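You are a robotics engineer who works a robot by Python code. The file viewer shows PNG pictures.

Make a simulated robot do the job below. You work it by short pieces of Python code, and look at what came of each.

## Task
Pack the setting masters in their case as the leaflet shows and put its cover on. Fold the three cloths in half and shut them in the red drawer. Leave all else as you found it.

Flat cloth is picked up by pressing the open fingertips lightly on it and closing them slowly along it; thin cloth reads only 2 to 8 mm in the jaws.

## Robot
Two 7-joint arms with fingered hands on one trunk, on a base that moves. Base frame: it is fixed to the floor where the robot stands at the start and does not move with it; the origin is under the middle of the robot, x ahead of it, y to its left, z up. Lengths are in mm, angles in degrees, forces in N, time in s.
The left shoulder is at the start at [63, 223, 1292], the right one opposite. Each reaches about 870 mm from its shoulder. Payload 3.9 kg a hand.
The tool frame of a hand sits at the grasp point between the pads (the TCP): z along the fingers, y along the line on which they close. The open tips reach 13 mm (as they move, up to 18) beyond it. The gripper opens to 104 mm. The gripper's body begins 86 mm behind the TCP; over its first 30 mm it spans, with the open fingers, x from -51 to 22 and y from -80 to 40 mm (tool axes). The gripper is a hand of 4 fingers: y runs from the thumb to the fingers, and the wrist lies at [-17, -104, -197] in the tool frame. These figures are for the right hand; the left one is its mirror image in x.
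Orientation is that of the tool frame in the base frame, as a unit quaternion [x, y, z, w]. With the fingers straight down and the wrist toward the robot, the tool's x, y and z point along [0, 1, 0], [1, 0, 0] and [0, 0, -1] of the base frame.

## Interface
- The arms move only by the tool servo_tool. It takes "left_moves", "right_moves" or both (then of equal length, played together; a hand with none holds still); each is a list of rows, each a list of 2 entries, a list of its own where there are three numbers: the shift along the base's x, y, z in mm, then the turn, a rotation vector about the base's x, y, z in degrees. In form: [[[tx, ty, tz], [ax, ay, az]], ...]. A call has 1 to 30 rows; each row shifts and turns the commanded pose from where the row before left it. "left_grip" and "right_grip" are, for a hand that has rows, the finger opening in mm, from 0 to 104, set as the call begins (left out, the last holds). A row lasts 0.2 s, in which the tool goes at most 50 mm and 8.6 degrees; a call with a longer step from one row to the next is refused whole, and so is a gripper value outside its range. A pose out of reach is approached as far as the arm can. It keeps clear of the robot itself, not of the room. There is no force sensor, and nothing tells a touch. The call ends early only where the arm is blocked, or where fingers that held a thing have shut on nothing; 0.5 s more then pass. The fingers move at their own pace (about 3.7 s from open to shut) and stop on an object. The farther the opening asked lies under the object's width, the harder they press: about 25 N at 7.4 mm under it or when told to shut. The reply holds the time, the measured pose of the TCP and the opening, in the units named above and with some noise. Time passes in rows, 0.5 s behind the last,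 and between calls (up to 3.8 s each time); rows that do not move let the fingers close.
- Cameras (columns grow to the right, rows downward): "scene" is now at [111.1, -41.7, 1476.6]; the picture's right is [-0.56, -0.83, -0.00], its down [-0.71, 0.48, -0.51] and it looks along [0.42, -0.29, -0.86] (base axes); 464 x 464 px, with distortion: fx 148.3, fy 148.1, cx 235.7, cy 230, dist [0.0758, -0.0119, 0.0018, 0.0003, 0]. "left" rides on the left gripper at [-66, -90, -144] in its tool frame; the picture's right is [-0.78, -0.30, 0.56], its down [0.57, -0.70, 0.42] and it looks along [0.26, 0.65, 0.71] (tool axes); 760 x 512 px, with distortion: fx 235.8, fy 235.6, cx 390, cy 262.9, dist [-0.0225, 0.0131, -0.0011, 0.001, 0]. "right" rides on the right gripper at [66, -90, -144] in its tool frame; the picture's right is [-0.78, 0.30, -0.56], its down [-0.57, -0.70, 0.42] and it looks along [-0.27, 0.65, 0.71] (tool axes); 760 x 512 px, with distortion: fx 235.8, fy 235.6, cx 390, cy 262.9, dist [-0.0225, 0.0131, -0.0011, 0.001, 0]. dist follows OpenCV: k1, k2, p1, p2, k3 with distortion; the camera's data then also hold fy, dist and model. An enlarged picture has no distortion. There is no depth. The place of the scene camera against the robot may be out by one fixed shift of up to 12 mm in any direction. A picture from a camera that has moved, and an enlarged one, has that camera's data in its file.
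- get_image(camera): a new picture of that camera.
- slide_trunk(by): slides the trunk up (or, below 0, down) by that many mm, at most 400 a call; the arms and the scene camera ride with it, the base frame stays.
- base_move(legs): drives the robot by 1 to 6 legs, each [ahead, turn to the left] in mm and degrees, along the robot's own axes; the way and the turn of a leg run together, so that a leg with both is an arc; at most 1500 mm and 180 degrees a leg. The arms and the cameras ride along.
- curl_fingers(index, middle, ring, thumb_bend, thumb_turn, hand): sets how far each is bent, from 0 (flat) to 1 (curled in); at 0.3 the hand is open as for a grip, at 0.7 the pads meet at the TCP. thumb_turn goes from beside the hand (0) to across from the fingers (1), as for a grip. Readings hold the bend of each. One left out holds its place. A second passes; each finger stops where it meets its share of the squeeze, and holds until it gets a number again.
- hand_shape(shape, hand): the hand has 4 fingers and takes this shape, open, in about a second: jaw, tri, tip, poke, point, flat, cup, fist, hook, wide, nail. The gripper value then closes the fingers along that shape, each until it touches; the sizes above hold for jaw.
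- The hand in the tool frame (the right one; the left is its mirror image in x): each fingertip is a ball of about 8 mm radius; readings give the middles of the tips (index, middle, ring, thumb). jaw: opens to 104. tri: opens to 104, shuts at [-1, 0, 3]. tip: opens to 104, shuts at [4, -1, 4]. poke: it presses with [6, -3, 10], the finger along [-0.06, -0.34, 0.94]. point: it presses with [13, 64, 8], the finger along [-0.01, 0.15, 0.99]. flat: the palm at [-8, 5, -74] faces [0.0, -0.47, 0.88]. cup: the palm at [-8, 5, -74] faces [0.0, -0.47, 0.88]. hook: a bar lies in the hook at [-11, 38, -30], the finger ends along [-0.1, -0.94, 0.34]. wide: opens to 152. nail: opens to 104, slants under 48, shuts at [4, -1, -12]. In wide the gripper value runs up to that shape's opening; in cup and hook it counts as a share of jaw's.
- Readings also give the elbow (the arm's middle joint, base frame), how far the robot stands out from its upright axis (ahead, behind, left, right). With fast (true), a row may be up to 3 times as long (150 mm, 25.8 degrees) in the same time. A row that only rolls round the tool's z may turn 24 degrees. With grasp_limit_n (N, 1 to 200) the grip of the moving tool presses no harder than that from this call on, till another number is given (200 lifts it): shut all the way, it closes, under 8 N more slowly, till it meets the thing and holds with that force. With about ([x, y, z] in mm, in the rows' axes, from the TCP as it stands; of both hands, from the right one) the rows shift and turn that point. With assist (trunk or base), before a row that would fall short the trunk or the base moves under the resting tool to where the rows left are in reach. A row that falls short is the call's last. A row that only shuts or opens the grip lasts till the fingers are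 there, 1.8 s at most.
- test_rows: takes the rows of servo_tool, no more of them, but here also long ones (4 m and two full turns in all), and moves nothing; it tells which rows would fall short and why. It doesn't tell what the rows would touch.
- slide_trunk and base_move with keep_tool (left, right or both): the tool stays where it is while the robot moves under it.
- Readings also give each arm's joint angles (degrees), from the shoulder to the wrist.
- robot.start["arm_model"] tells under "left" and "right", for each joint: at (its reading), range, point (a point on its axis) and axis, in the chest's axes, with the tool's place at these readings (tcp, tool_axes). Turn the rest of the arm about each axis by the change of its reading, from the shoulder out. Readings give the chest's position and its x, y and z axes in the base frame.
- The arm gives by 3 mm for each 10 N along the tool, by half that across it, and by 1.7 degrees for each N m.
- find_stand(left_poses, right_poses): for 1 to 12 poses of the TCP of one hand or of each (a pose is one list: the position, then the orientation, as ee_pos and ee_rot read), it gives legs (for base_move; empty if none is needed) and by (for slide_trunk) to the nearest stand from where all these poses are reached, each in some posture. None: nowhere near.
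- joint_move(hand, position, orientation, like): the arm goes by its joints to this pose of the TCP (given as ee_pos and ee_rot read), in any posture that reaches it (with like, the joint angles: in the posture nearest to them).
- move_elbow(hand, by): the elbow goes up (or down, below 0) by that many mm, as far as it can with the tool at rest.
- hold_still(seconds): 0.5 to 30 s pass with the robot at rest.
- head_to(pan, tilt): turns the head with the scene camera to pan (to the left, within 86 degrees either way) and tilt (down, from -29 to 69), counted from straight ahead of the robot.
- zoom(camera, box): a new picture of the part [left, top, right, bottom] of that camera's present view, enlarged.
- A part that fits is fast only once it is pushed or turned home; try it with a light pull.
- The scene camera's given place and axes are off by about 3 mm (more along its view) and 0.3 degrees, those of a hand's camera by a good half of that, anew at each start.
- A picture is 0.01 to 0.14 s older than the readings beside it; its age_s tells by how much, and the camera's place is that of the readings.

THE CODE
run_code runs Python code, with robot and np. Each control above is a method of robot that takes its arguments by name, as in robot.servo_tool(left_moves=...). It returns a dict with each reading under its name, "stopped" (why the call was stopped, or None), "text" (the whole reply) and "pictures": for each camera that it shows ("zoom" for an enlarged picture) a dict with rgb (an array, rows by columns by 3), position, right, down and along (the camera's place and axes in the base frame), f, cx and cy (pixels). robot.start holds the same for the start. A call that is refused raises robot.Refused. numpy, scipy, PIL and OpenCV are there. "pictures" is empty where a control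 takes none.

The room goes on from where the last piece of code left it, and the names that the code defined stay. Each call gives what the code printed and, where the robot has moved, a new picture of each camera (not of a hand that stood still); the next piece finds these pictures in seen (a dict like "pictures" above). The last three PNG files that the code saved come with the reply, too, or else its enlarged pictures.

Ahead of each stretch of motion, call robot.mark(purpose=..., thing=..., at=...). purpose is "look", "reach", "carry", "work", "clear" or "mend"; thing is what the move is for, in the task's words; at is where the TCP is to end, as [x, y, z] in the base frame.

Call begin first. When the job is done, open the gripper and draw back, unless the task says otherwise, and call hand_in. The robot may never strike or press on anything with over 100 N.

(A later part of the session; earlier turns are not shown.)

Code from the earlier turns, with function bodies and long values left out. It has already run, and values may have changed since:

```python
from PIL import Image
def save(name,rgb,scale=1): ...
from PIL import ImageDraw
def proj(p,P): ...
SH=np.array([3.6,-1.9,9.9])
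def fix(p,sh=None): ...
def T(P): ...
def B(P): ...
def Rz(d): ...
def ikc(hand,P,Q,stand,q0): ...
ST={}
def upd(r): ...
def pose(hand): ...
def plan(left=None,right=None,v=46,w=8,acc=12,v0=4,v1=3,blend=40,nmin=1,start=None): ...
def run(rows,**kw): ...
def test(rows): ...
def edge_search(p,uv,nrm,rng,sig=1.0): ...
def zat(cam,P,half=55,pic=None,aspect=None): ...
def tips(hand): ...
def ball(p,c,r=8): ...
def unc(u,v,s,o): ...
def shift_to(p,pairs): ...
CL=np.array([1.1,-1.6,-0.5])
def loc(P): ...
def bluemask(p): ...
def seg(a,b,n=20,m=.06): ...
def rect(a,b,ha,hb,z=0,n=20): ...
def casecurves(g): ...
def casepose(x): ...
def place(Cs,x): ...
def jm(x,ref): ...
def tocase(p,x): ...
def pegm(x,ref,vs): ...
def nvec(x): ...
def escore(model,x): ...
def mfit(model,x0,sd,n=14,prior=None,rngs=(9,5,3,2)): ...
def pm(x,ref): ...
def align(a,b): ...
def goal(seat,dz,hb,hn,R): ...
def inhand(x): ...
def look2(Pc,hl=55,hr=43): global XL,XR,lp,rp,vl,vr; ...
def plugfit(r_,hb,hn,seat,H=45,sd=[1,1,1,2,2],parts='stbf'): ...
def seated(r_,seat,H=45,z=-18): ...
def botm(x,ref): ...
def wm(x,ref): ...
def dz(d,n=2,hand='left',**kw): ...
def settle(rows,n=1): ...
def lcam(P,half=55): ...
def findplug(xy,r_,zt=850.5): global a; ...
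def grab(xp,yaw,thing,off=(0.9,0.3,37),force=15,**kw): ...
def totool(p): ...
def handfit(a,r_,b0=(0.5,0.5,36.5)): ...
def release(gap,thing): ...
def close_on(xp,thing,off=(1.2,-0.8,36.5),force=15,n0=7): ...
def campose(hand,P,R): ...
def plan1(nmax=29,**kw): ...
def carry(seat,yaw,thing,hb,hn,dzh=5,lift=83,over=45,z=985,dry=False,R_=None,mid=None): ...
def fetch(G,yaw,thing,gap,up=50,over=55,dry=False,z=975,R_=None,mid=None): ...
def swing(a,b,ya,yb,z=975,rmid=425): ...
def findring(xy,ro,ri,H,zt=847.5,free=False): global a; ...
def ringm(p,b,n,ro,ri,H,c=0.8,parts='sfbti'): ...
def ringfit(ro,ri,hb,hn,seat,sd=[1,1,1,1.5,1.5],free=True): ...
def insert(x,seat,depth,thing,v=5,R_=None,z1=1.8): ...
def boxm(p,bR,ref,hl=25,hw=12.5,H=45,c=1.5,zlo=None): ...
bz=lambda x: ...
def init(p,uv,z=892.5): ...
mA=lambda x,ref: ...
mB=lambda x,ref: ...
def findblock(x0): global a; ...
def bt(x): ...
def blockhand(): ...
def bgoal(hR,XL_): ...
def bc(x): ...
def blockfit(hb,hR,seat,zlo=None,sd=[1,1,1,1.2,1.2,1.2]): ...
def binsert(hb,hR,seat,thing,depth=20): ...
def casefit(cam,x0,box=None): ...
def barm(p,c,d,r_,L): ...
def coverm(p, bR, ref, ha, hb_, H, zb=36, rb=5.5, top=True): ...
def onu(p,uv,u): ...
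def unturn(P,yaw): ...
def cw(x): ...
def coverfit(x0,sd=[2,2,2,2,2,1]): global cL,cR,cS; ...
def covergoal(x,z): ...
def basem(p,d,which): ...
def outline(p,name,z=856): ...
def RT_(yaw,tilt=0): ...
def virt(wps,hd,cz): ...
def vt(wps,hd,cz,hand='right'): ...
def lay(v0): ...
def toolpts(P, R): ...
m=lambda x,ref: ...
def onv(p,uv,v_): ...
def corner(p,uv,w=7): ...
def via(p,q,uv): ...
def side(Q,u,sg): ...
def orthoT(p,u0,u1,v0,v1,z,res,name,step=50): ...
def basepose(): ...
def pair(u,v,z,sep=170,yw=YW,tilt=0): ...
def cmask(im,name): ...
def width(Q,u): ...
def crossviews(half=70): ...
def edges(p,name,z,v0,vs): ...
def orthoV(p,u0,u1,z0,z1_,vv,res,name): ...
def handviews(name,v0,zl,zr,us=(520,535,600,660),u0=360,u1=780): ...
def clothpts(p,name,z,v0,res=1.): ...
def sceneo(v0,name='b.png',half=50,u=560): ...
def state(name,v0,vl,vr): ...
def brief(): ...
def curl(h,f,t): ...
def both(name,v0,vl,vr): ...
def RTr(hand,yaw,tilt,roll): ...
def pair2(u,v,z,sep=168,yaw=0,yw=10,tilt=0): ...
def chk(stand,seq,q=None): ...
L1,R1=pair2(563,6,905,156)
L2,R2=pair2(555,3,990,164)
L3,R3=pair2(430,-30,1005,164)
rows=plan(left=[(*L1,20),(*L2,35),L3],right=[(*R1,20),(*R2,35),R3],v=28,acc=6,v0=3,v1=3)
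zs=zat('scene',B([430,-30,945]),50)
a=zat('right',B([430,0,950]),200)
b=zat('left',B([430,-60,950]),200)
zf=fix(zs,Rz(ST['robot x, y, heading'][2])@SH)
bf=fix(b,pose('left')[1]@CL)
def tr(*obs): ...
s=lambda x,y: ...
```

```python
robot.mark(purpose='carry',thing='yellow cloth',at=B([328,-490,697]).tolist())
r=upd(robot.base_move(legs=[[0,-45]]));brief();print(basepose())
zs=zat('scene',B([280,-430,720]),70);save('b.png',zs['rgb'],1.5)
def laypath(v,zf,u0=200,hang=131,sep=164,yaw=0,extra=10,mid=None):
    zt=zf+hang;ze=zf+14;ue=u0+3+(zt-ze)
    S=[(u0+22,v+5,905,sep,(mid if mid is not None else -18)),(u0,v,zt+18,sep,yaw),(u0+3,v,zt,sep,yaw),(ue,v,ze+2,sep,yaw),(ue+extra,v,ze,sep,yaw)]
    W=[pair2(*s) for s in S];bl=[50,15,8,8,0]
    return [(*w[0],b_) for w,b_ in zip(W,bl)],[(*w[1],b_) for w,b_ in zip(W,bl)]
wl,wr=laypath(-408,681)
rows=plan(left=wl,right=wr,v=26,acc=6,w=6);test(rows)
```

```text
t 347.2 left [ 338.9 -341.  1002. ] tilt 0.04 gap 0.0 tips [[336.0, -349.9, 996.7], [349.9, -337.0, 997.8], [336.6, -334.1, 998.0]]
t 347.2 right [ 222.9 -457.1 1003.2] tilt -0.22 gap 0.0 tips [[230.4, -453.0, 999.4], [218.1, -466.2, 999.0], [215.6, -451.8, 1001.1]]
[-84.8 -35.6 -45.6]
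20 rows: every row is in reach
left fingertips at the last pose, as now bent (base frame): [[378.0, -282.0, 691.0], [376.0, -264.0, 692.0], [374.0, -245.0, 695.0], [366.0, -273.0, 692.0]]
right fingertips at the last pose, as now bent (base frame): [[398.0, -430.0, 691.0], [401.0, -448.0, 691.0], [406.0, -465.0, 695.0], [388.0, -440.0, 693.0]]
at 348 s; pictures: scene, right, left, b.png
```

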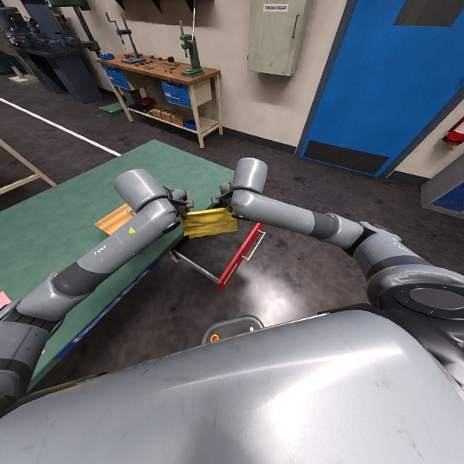

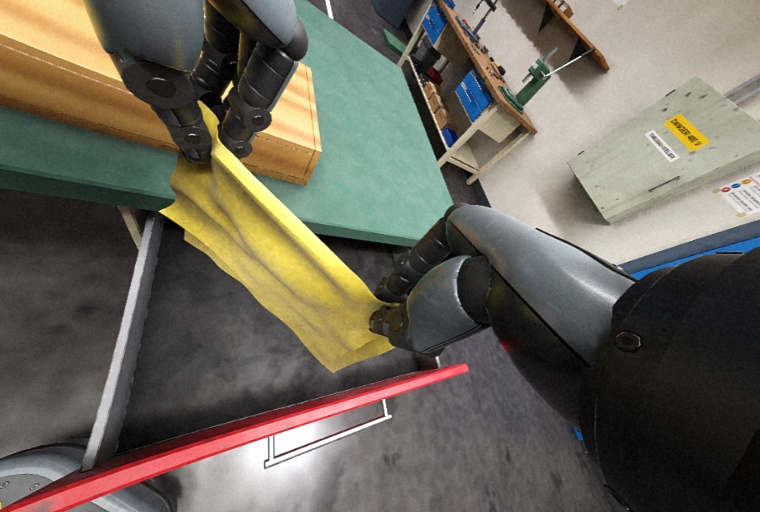

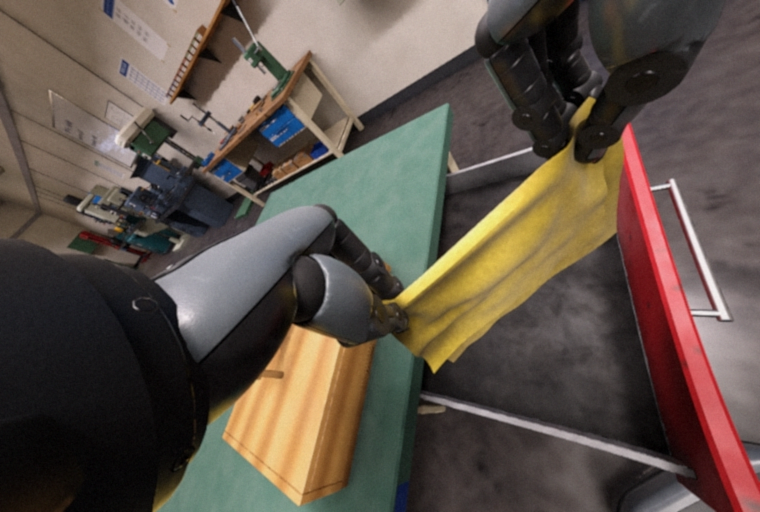

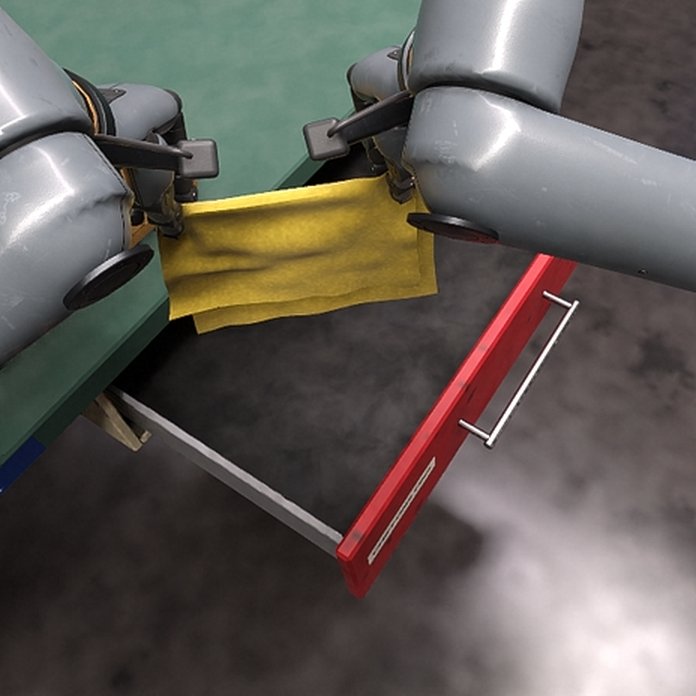

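```python
gl=fix(robot.get_image(camera='left')['pictures']['left'],pose('left')[1]@CL);gr=robot.get_image(camera='right')['pictures']['right']
def overlay(p,lines,name,scale=2):
    im=Image.fromarray(np.clip(255*(p['rgb']/255.)**.6,0,255).astype('uint8')).resize((p['rgb'].shape[1]*scale,p['rgb'].shape[0]*scale),Image.LANCZOS);D=ImageDraw.Draw(im)
    for a_,b_,c in lines:
        for t in np.linspace(0,1,25):
            x,y=proj(p,B(np.array(a_)*(1-t)+np.array(b_)*t));x=(x+.5)*scale;y=(y+.5)*scale;D.ellipse([x-1.5,y-1.5,x+1.5,y+1.5],fill=c)
    im.save(name)
LN=[([158,-241,801],[158,-758,801],(0,255,255)),([158,-265,683],[158,-745,683],(255,255,0)),([158,-265,755],[420,-265,755],(0,255,0)),([158,-745,755],[420,-745,755],(0,255,0)),([158,-745,683],[480,-745,683],(255,255,0)),([158,-265,683],[480,-265,683],(255,255,0)),([402,-200,816],[402,-800,816],(255,0,255)),([402,-200,853],[402,-800,853],(255,0,255)),([104,-410,742],[104,-605,742],(255,0,0))]
overlay(gl,LN,'a.png');overlay(gr,LN,'b.png')
```

```text
at 348 s; pictures: a.png, b.png
```

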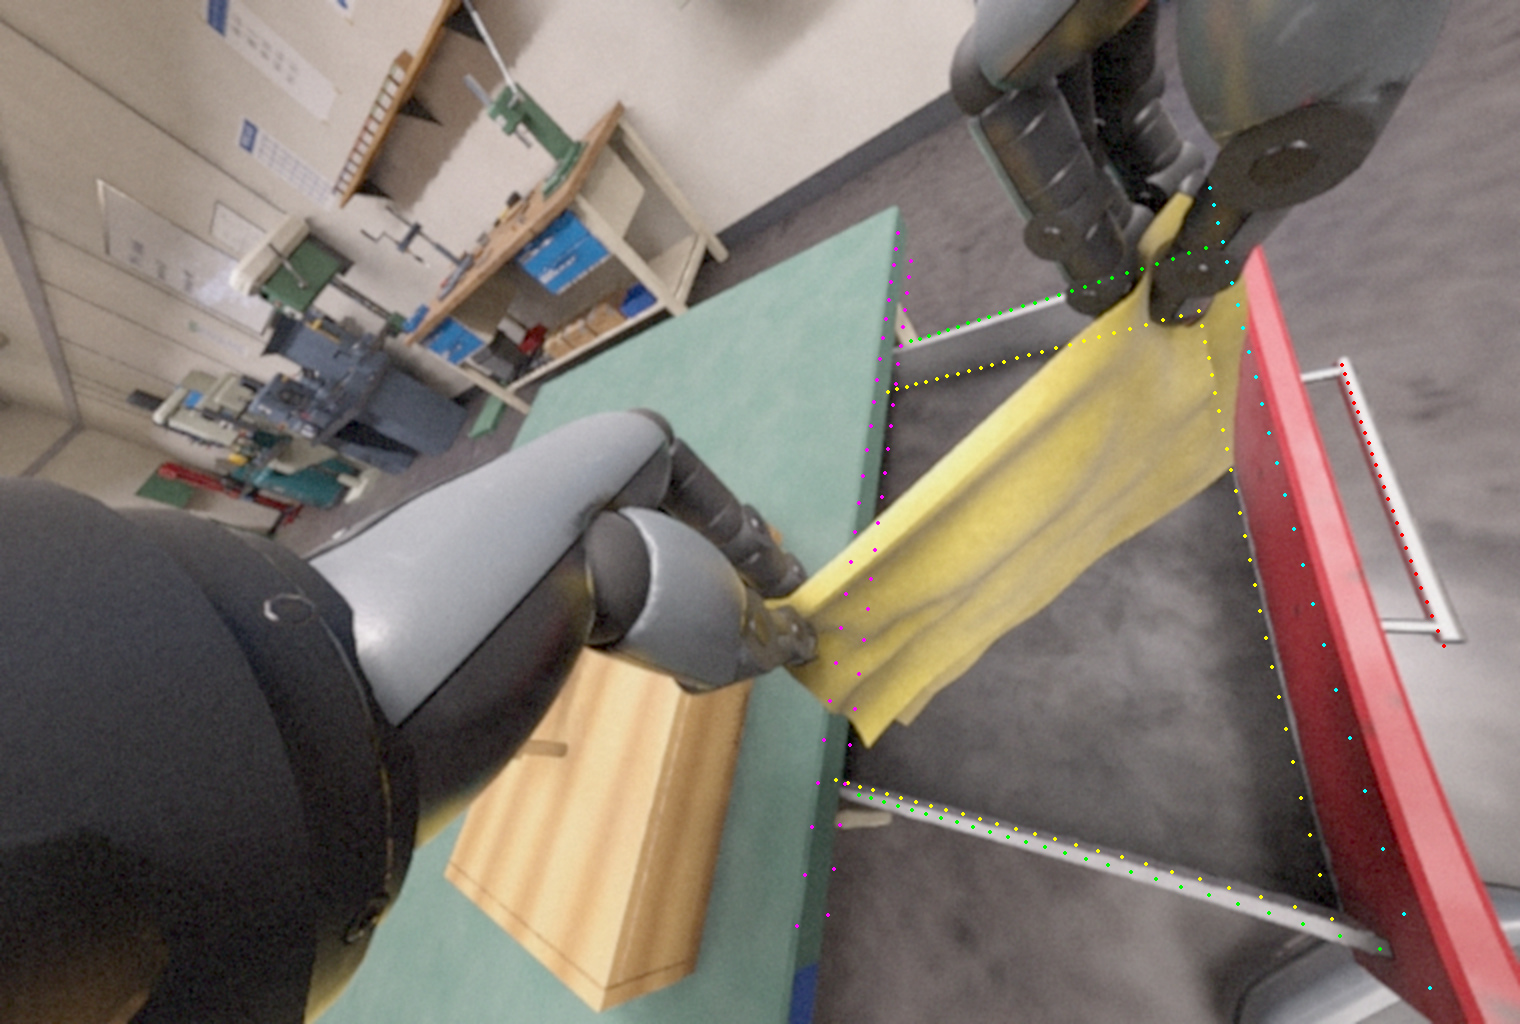

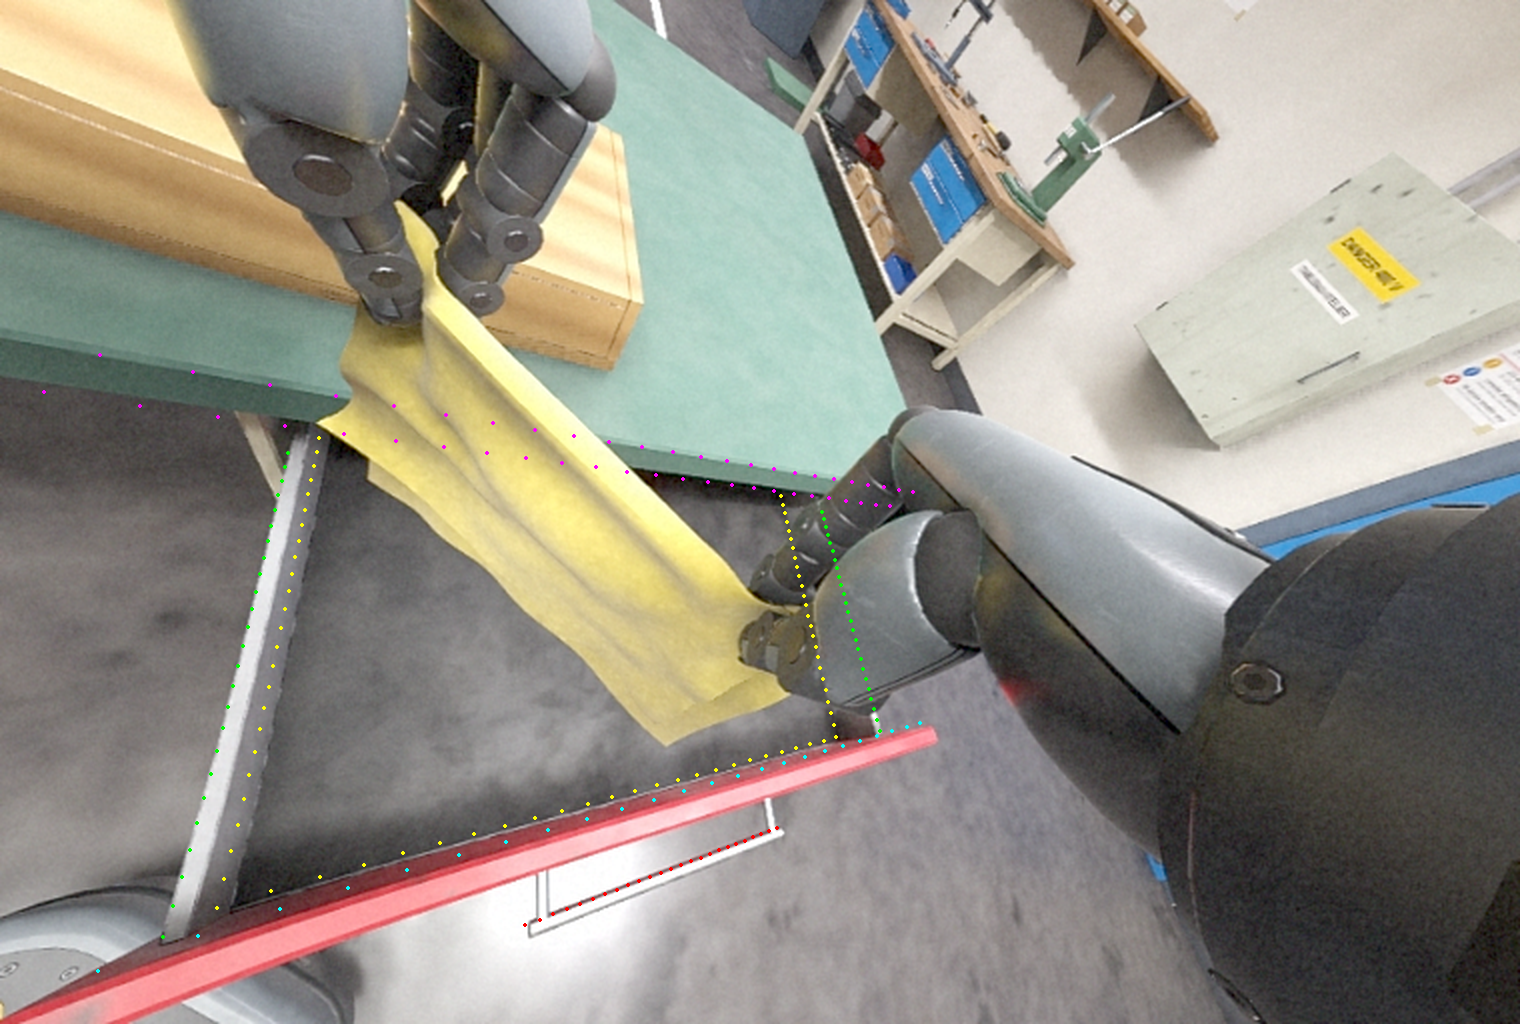

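```python
wl,wr=laypath(-417,681,u0=198)
rows=plan(left=wl,right=wr,v=26,acc=6,w=6);r=run(settle(rows));brief()
def dview(z=682,name='c.png',u0=130,u1=430,v0=-580,v1=-250,res=0.5):
    gl=fix(robot.get_image(camera='left')['pictures']['left'],pose('left')[1]@CL);gr=robot.get_image(camera='right')['pictures']['right']
    zs=zat('scene',B([(u0+u1)/2,(v0+v1)/2,z]),42);zs=fix(zs,Rz(ST['robot x, y, heading'][2])@SH);I=[]
    for p,zz in((gl,z),(gr,z),(zs,z+4)):
        orthoT(p,u0,u1,v0,v1,zz,res,name);I.append(Image.open(name).copy())
    W=Image.new('RGB',(3*I[0].width,I[0].height));[W.paste(i,(k*I[0].width,0)) for k,i in enumerate(I)];W.save(name);return gl,gr,zs
g=dview(res=0.6)
a=zat('right',pose('left')[0],130);b=zat('left',pose('right')[0],130);save('a.png',np.concatenate([a['rgb'],b['rgb']],1))
```

```text
t 352.7 left [ 327.1 -334.   695.9] tilt -0.17 gap 0.0 tips [[331.4, -342.3, 690.5], [331.9, -323.4, 691.8], [320.6, -330.8, 691.9]]
t 352.7 right [ 327.8 -498.6  695.4] tilt -0.19 gap 0.0 tips [[328.9, -490.6, 691.2], [330.9, -508.4, 691.2], [319.4, -500.7, 693.3]]
at 353 s; pictures: scene, right, left, c.png, a.png
```

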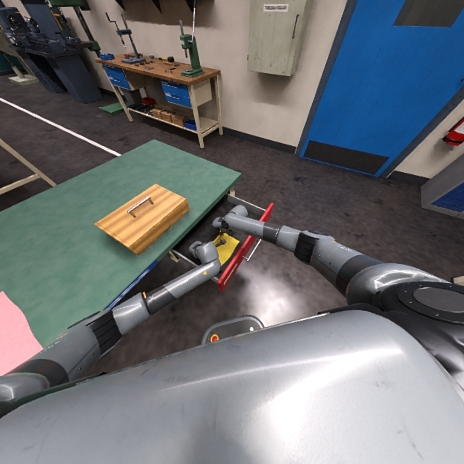

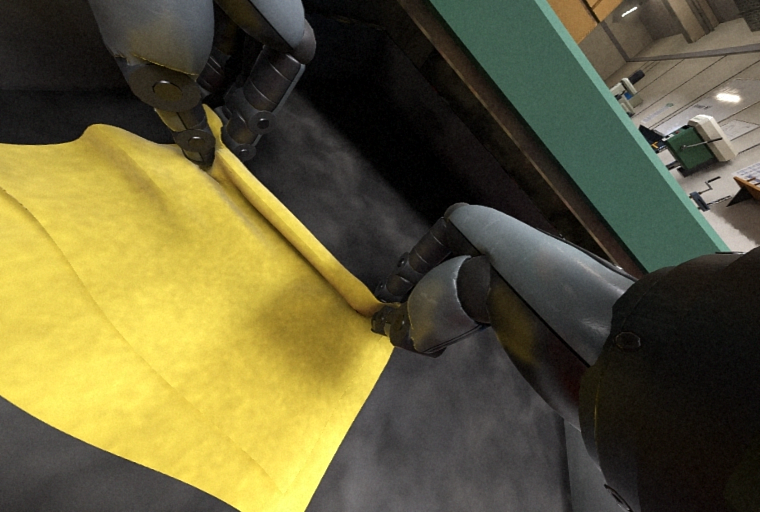

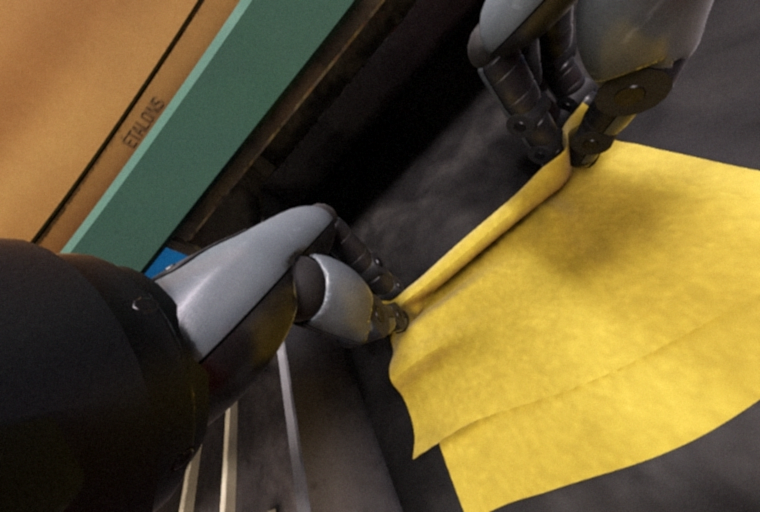

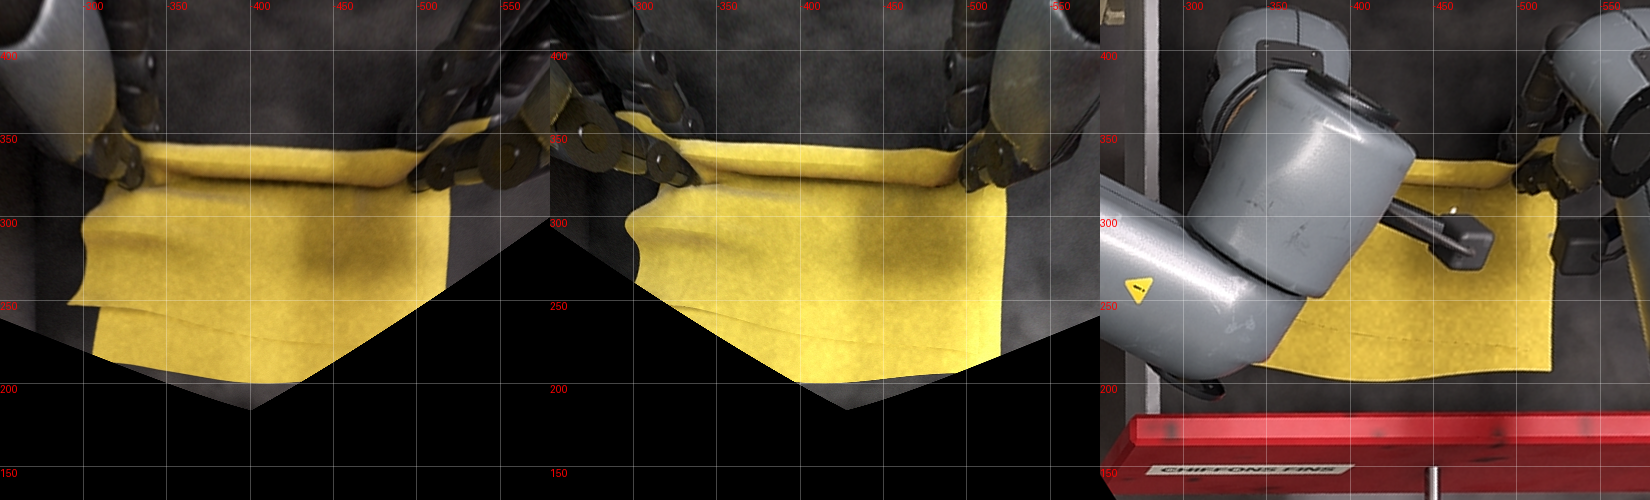

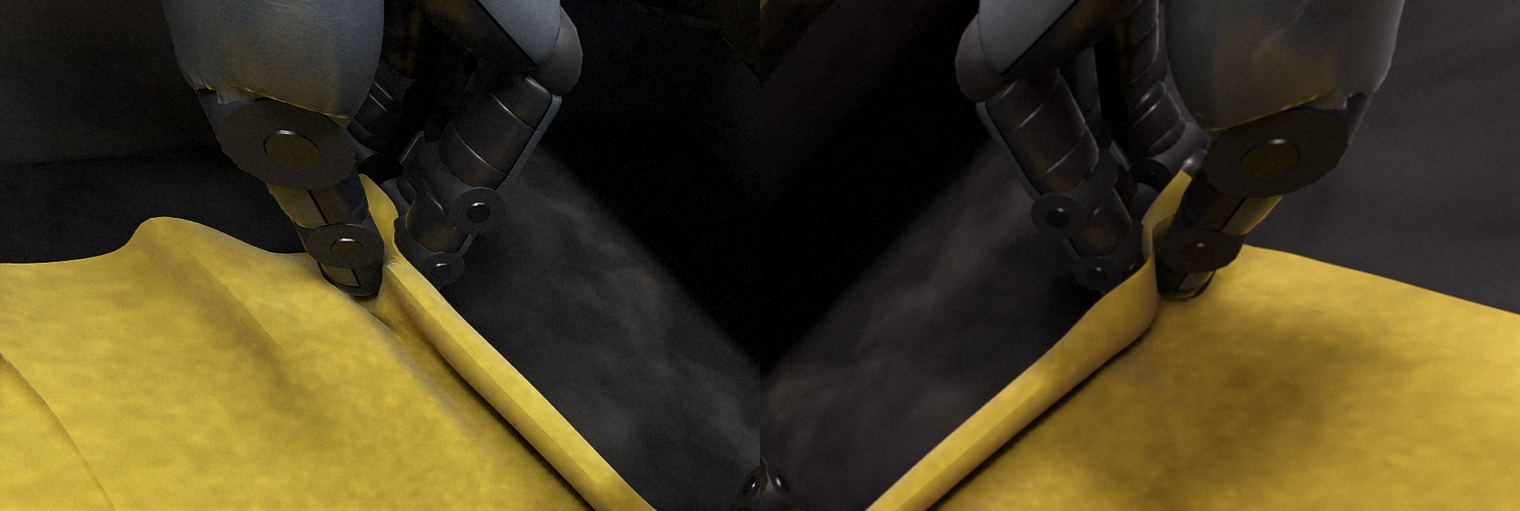

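```python
robot.mark(purpose='work',thing='yellow cloth',at=B([357,-498,700]).tolist())
r=curl('left',.52,None);r=curl('right',.52,None)
a=zat('right',pose('left')[0],130);b=zat('left',pose('right')[0],130);save('a.png',np.concatenate([a['rgb'],b['rgb']],1))
def sweep(u,v,z,sep=164):
    S=[(u+8,v,z+9,sep,0,10,4),(u+20,v,z+10,sep,0,10,9),(u+30,v,z+5,sep,0,10,12),(u+26,v,z+22,sep,0,10,11),(u+5,v,z+42,sep,0,10,6)]
    W=[pair2(*s) for s in S];bl=[5,5,2,8,0]
    return [(*w[0],b_) for w,b_ in zip(W,bl)],[(*w[1],b_) for w,b_ in zip(W,bl)]
wl,wr=sweep(328,-417,695.5)
rows=plan(left=wl,right=wr,v=10,acc=4,w=4,v0=3,v1=3);test(rows);r=run(settle(rows));brief()
g=dview(res=0.6)
a=zat('right',B([320,-340,690]),170);b=zat('left',B([320,-495,690]),170);save('b.png',np.concatenate([a['rgb'],b['rgb']],1))
```

```text
10 rows: every row is in reach
left fingertips at the last pose, as now bent (base frame): [[414.0, -295.0, 738.0], [410.0, -274.0, 737.0], [410.0, -253.0, 741.0], [402.0, -289.0, 753.0]]
right fingertips at the last pose, as now bent (base frame): [[433.0, -425.0, 735.0], [435.0, -447.0, 737.0], [440.0, -467.0, 740.0], [420.0, -435.0, 752.0]]
t 358.3 left [ 332.8 -335.1  737.8] tilt 6.17 gap 5.1 tips [[366.3, -350.7, 737.5], [365.5, -330.0, 736.9], [356.4, -344.2, 752.8]]
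t 358.3 right [ 333.5 -499.   736.8] tilt 6.38 gap 4.6 tips [[363.6, -482.9, 737.4], [366.9, -504.5, 736.2], [352.5, -490.3, 751.6]]
at 358 s; pictures: scene, right, left, a.png, c.png, b.png
```

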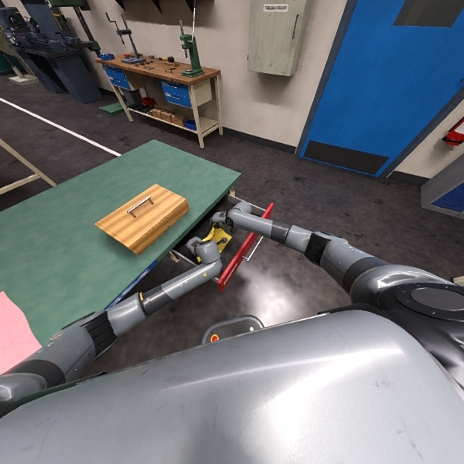

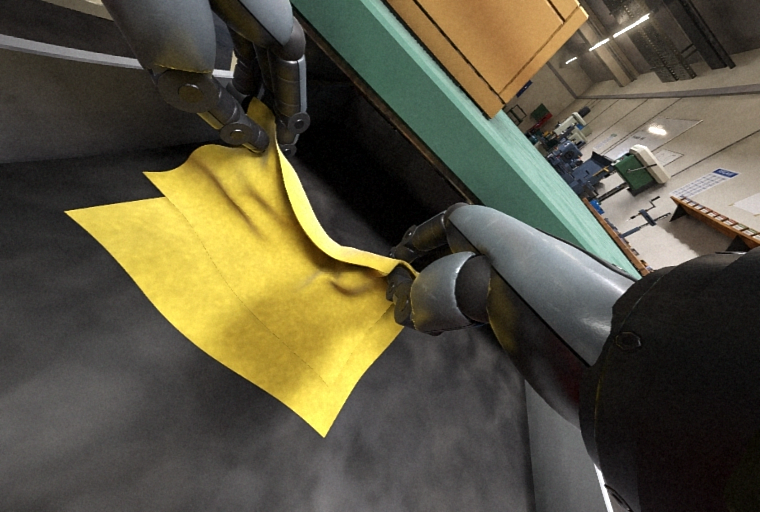

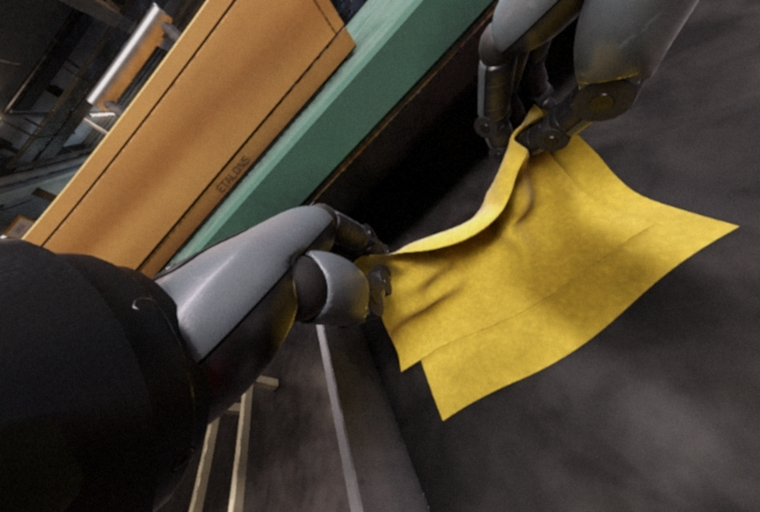

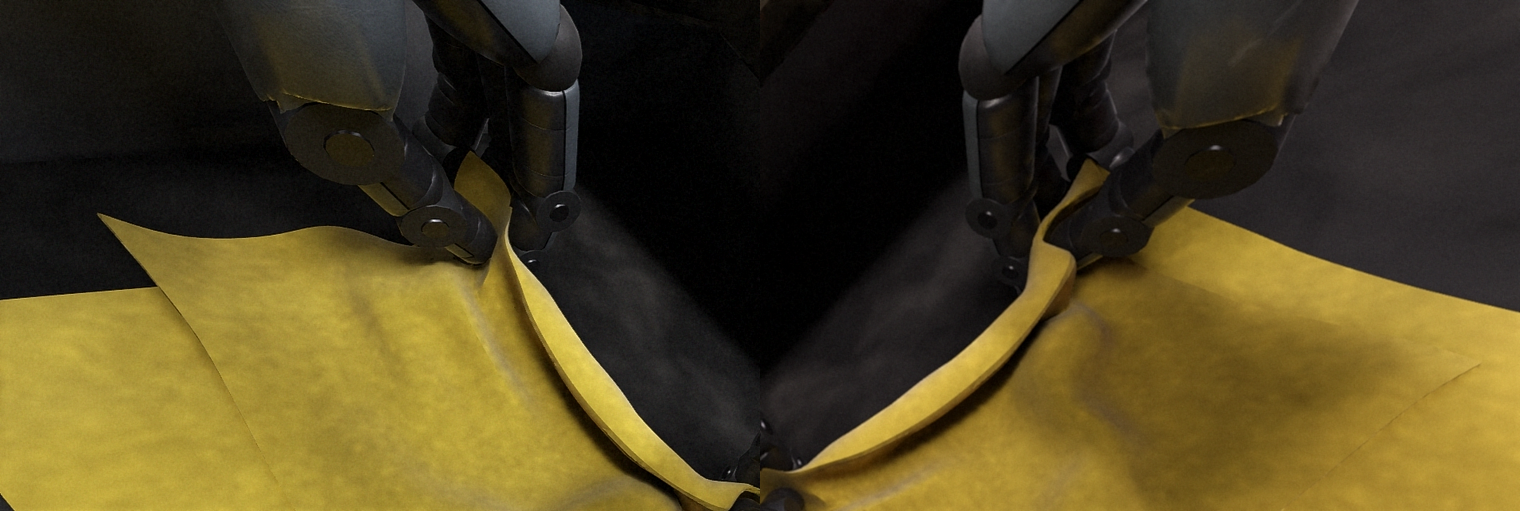

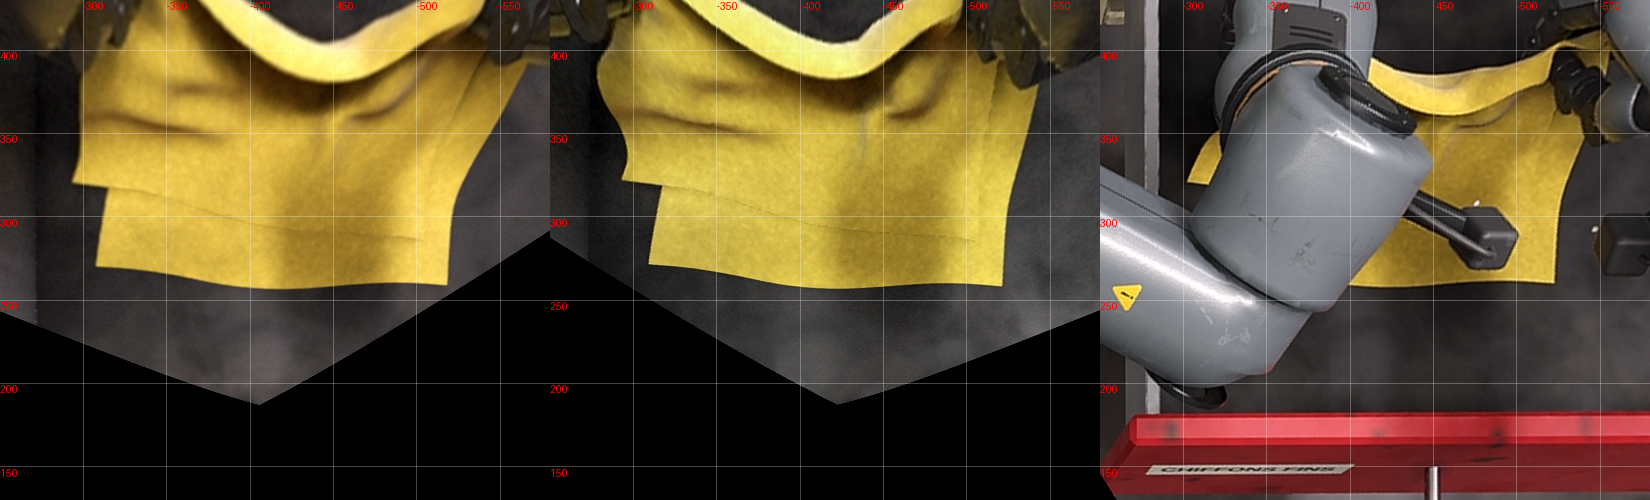

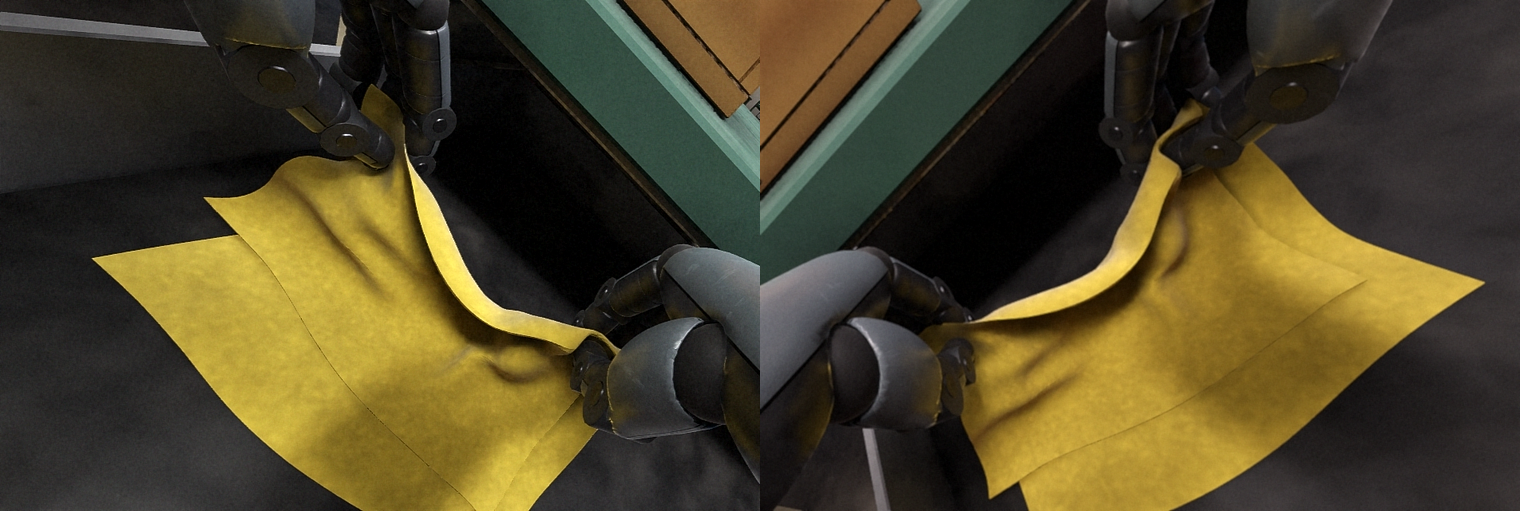

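```python
robot.mark(purpose='mend',thing='yellow cloth',at=B([304,-515,695]).tolist())
S=[(295,-420,790,174,0,10,4),(215,-424,850,182,0,10,0),(172,-424,838,182,0,10,0),(178,-424,812,182,0,10,0),(292,-424,698,182,0,10,0),(304,-424,695,182,0,10,0)]
W=[pair2(*s) for s in S];bl=[30,25,12,8,6,0]
rows=plan(left=[(*w[0],b_) for w,b_ in zip(W,bl)],right=[(*w[1],b_) for w,b_ in zip(W,bl)],v=22,acc=5,w=5);test(rows)
r=run(settle(rows));brief()
g=dview(res=0.6)
a=zat('right',B([320,-340,690]),170);b=zat('left',B([320,-505,690]),170);save('b.png',np.concatenate([a['rgb'],b['rgb']],1))
print(ST['left_bend'],ST['right_bend'])
```

```text
22 rows: every row is in reach
left fingertips at the last pose, as now bent (base frame): [[385.0, -297.0, 691.0], [380.0, -276.0, 691.0], [381.0, -255.0, 695.0], [375.0, -292.0, 707.0]]
right fingertips at the last pose, as now bent (base frame): [[402.0, -447.0, 692.0], [408.0, -467.0, 692.0], [415.0, -487.0, 696.0], [394.0, -455.0, 708.0]]
t 363.1 left [ 304.3 -333.3  695.5] tilt 0.00 gap 5.1 tips [[337.6, -348.8, 691.3], [336.7, -328.1, 691.3], [328.0, -342.1, 707.3]]
t 363.1 right [ 303.8 -514.5  696.2] tilt 0.00 gap 4.6 tips [[333.7, -498.4, 693.1], [337.0, -520.0, 692.1], [324.2, -505.4, 708.6]]
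[0.48, 0.52, 0.52, 0.79, 1.0] [0.51, 0.52, 0.52, 0.82, 1.0]
at 363 s; pictures: scene, right, left, c.png, b.png
```

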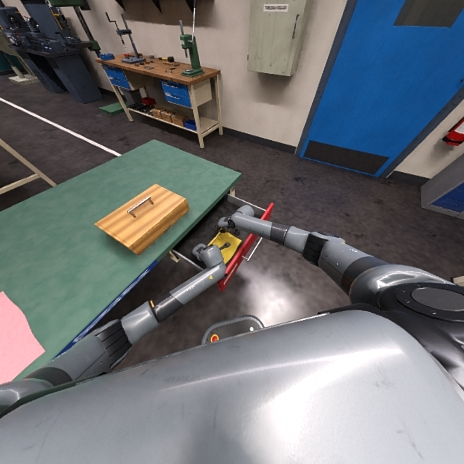

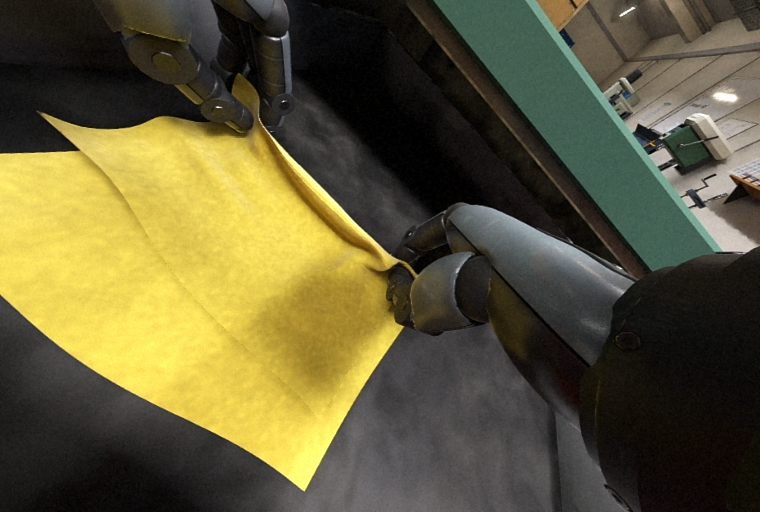

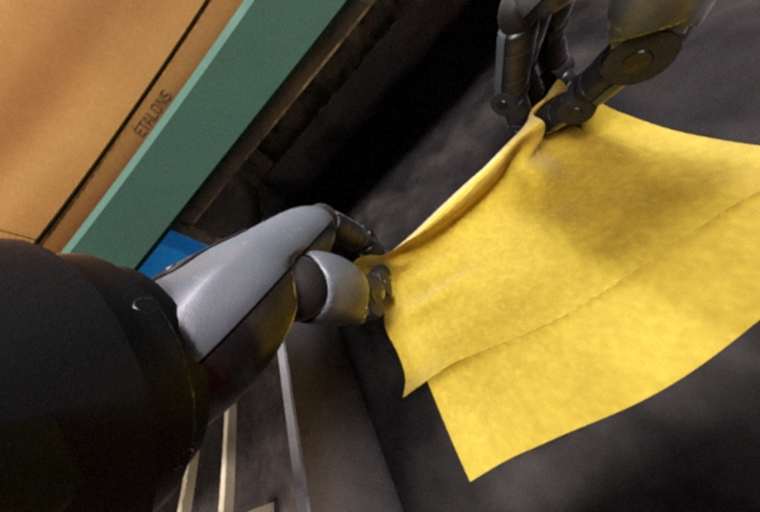

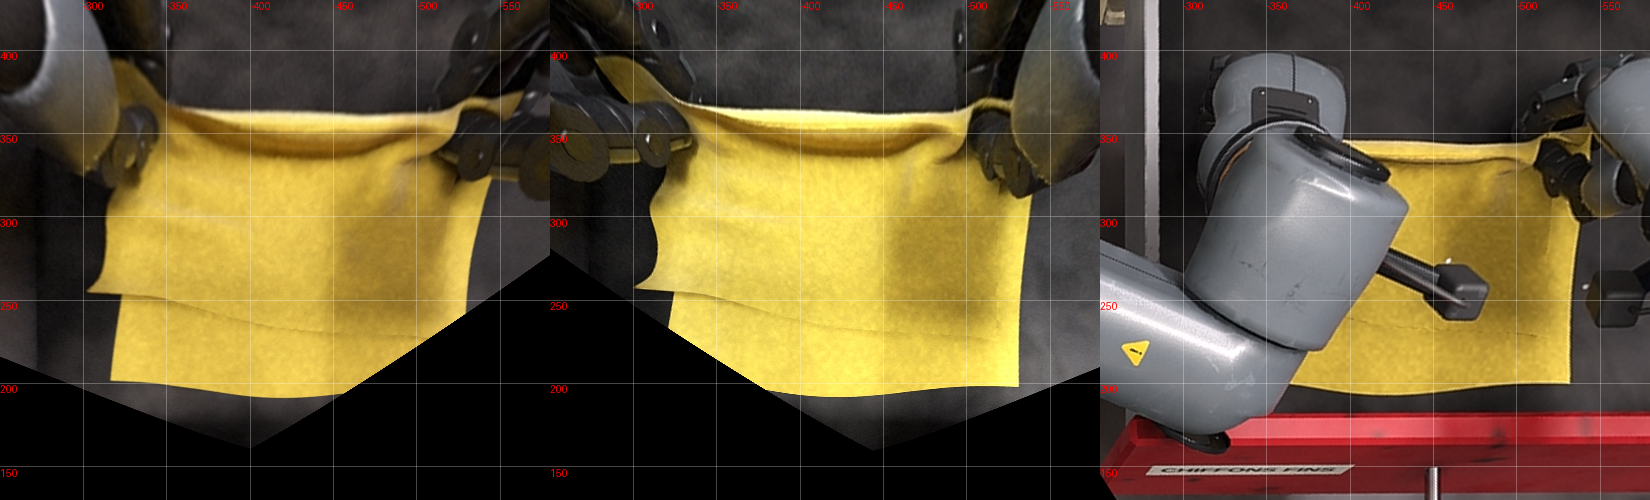

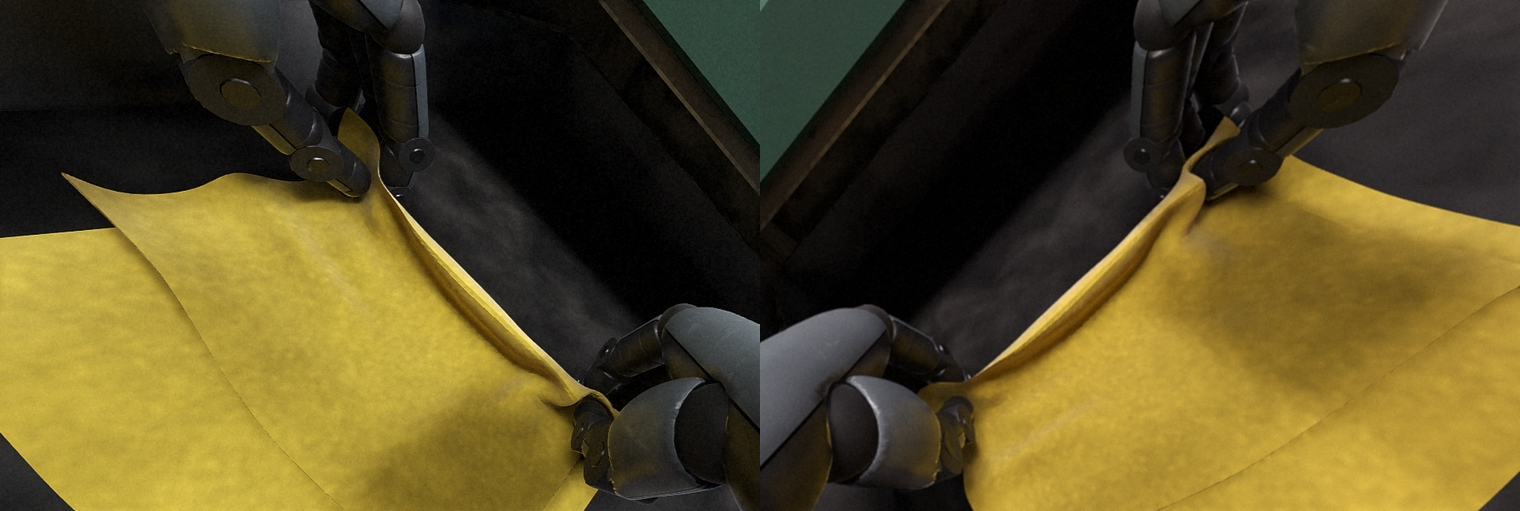

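```python
robot.mark(purpose='clear',thing='yellow cloth',at=pose('right')[0].tolist())
r=curl('left',.38,.75);r=curl('right',.38,.76);brief();print(ST['left_bend'],ST['right_bend'])
g=dview(res=0.6)
a=zat('right',B([330,-340,690]),140);b=zat('left',B([330,-505,690]),140);save('b.png',np.concatenate([a['rgb'],b['rgb']],1))
```

```text
t 364.9 left [ 303.9 -333.3  695.3] tilt 0.00 gap 34.3 tips [[350.9, -353.0, 691.8], [355.3, -330.5, 691.6], [304.3, -332.4, 696.1]]
t 364.9 right [ 304.6 -515.5  695.9] tilt 0.00 gap 32.7 tips [[351.2, -496.3, 691.1], [354.9, -517.6, 691.8], [307.2, -515.5, 697.4]]
[0.38, 0.38, 0.38, 0.77, 1.0] [0.38, 0.38, 0.38, 0.77, 1.0]
at 365 s; pictures: scene, right, left, c.png, b.png
```

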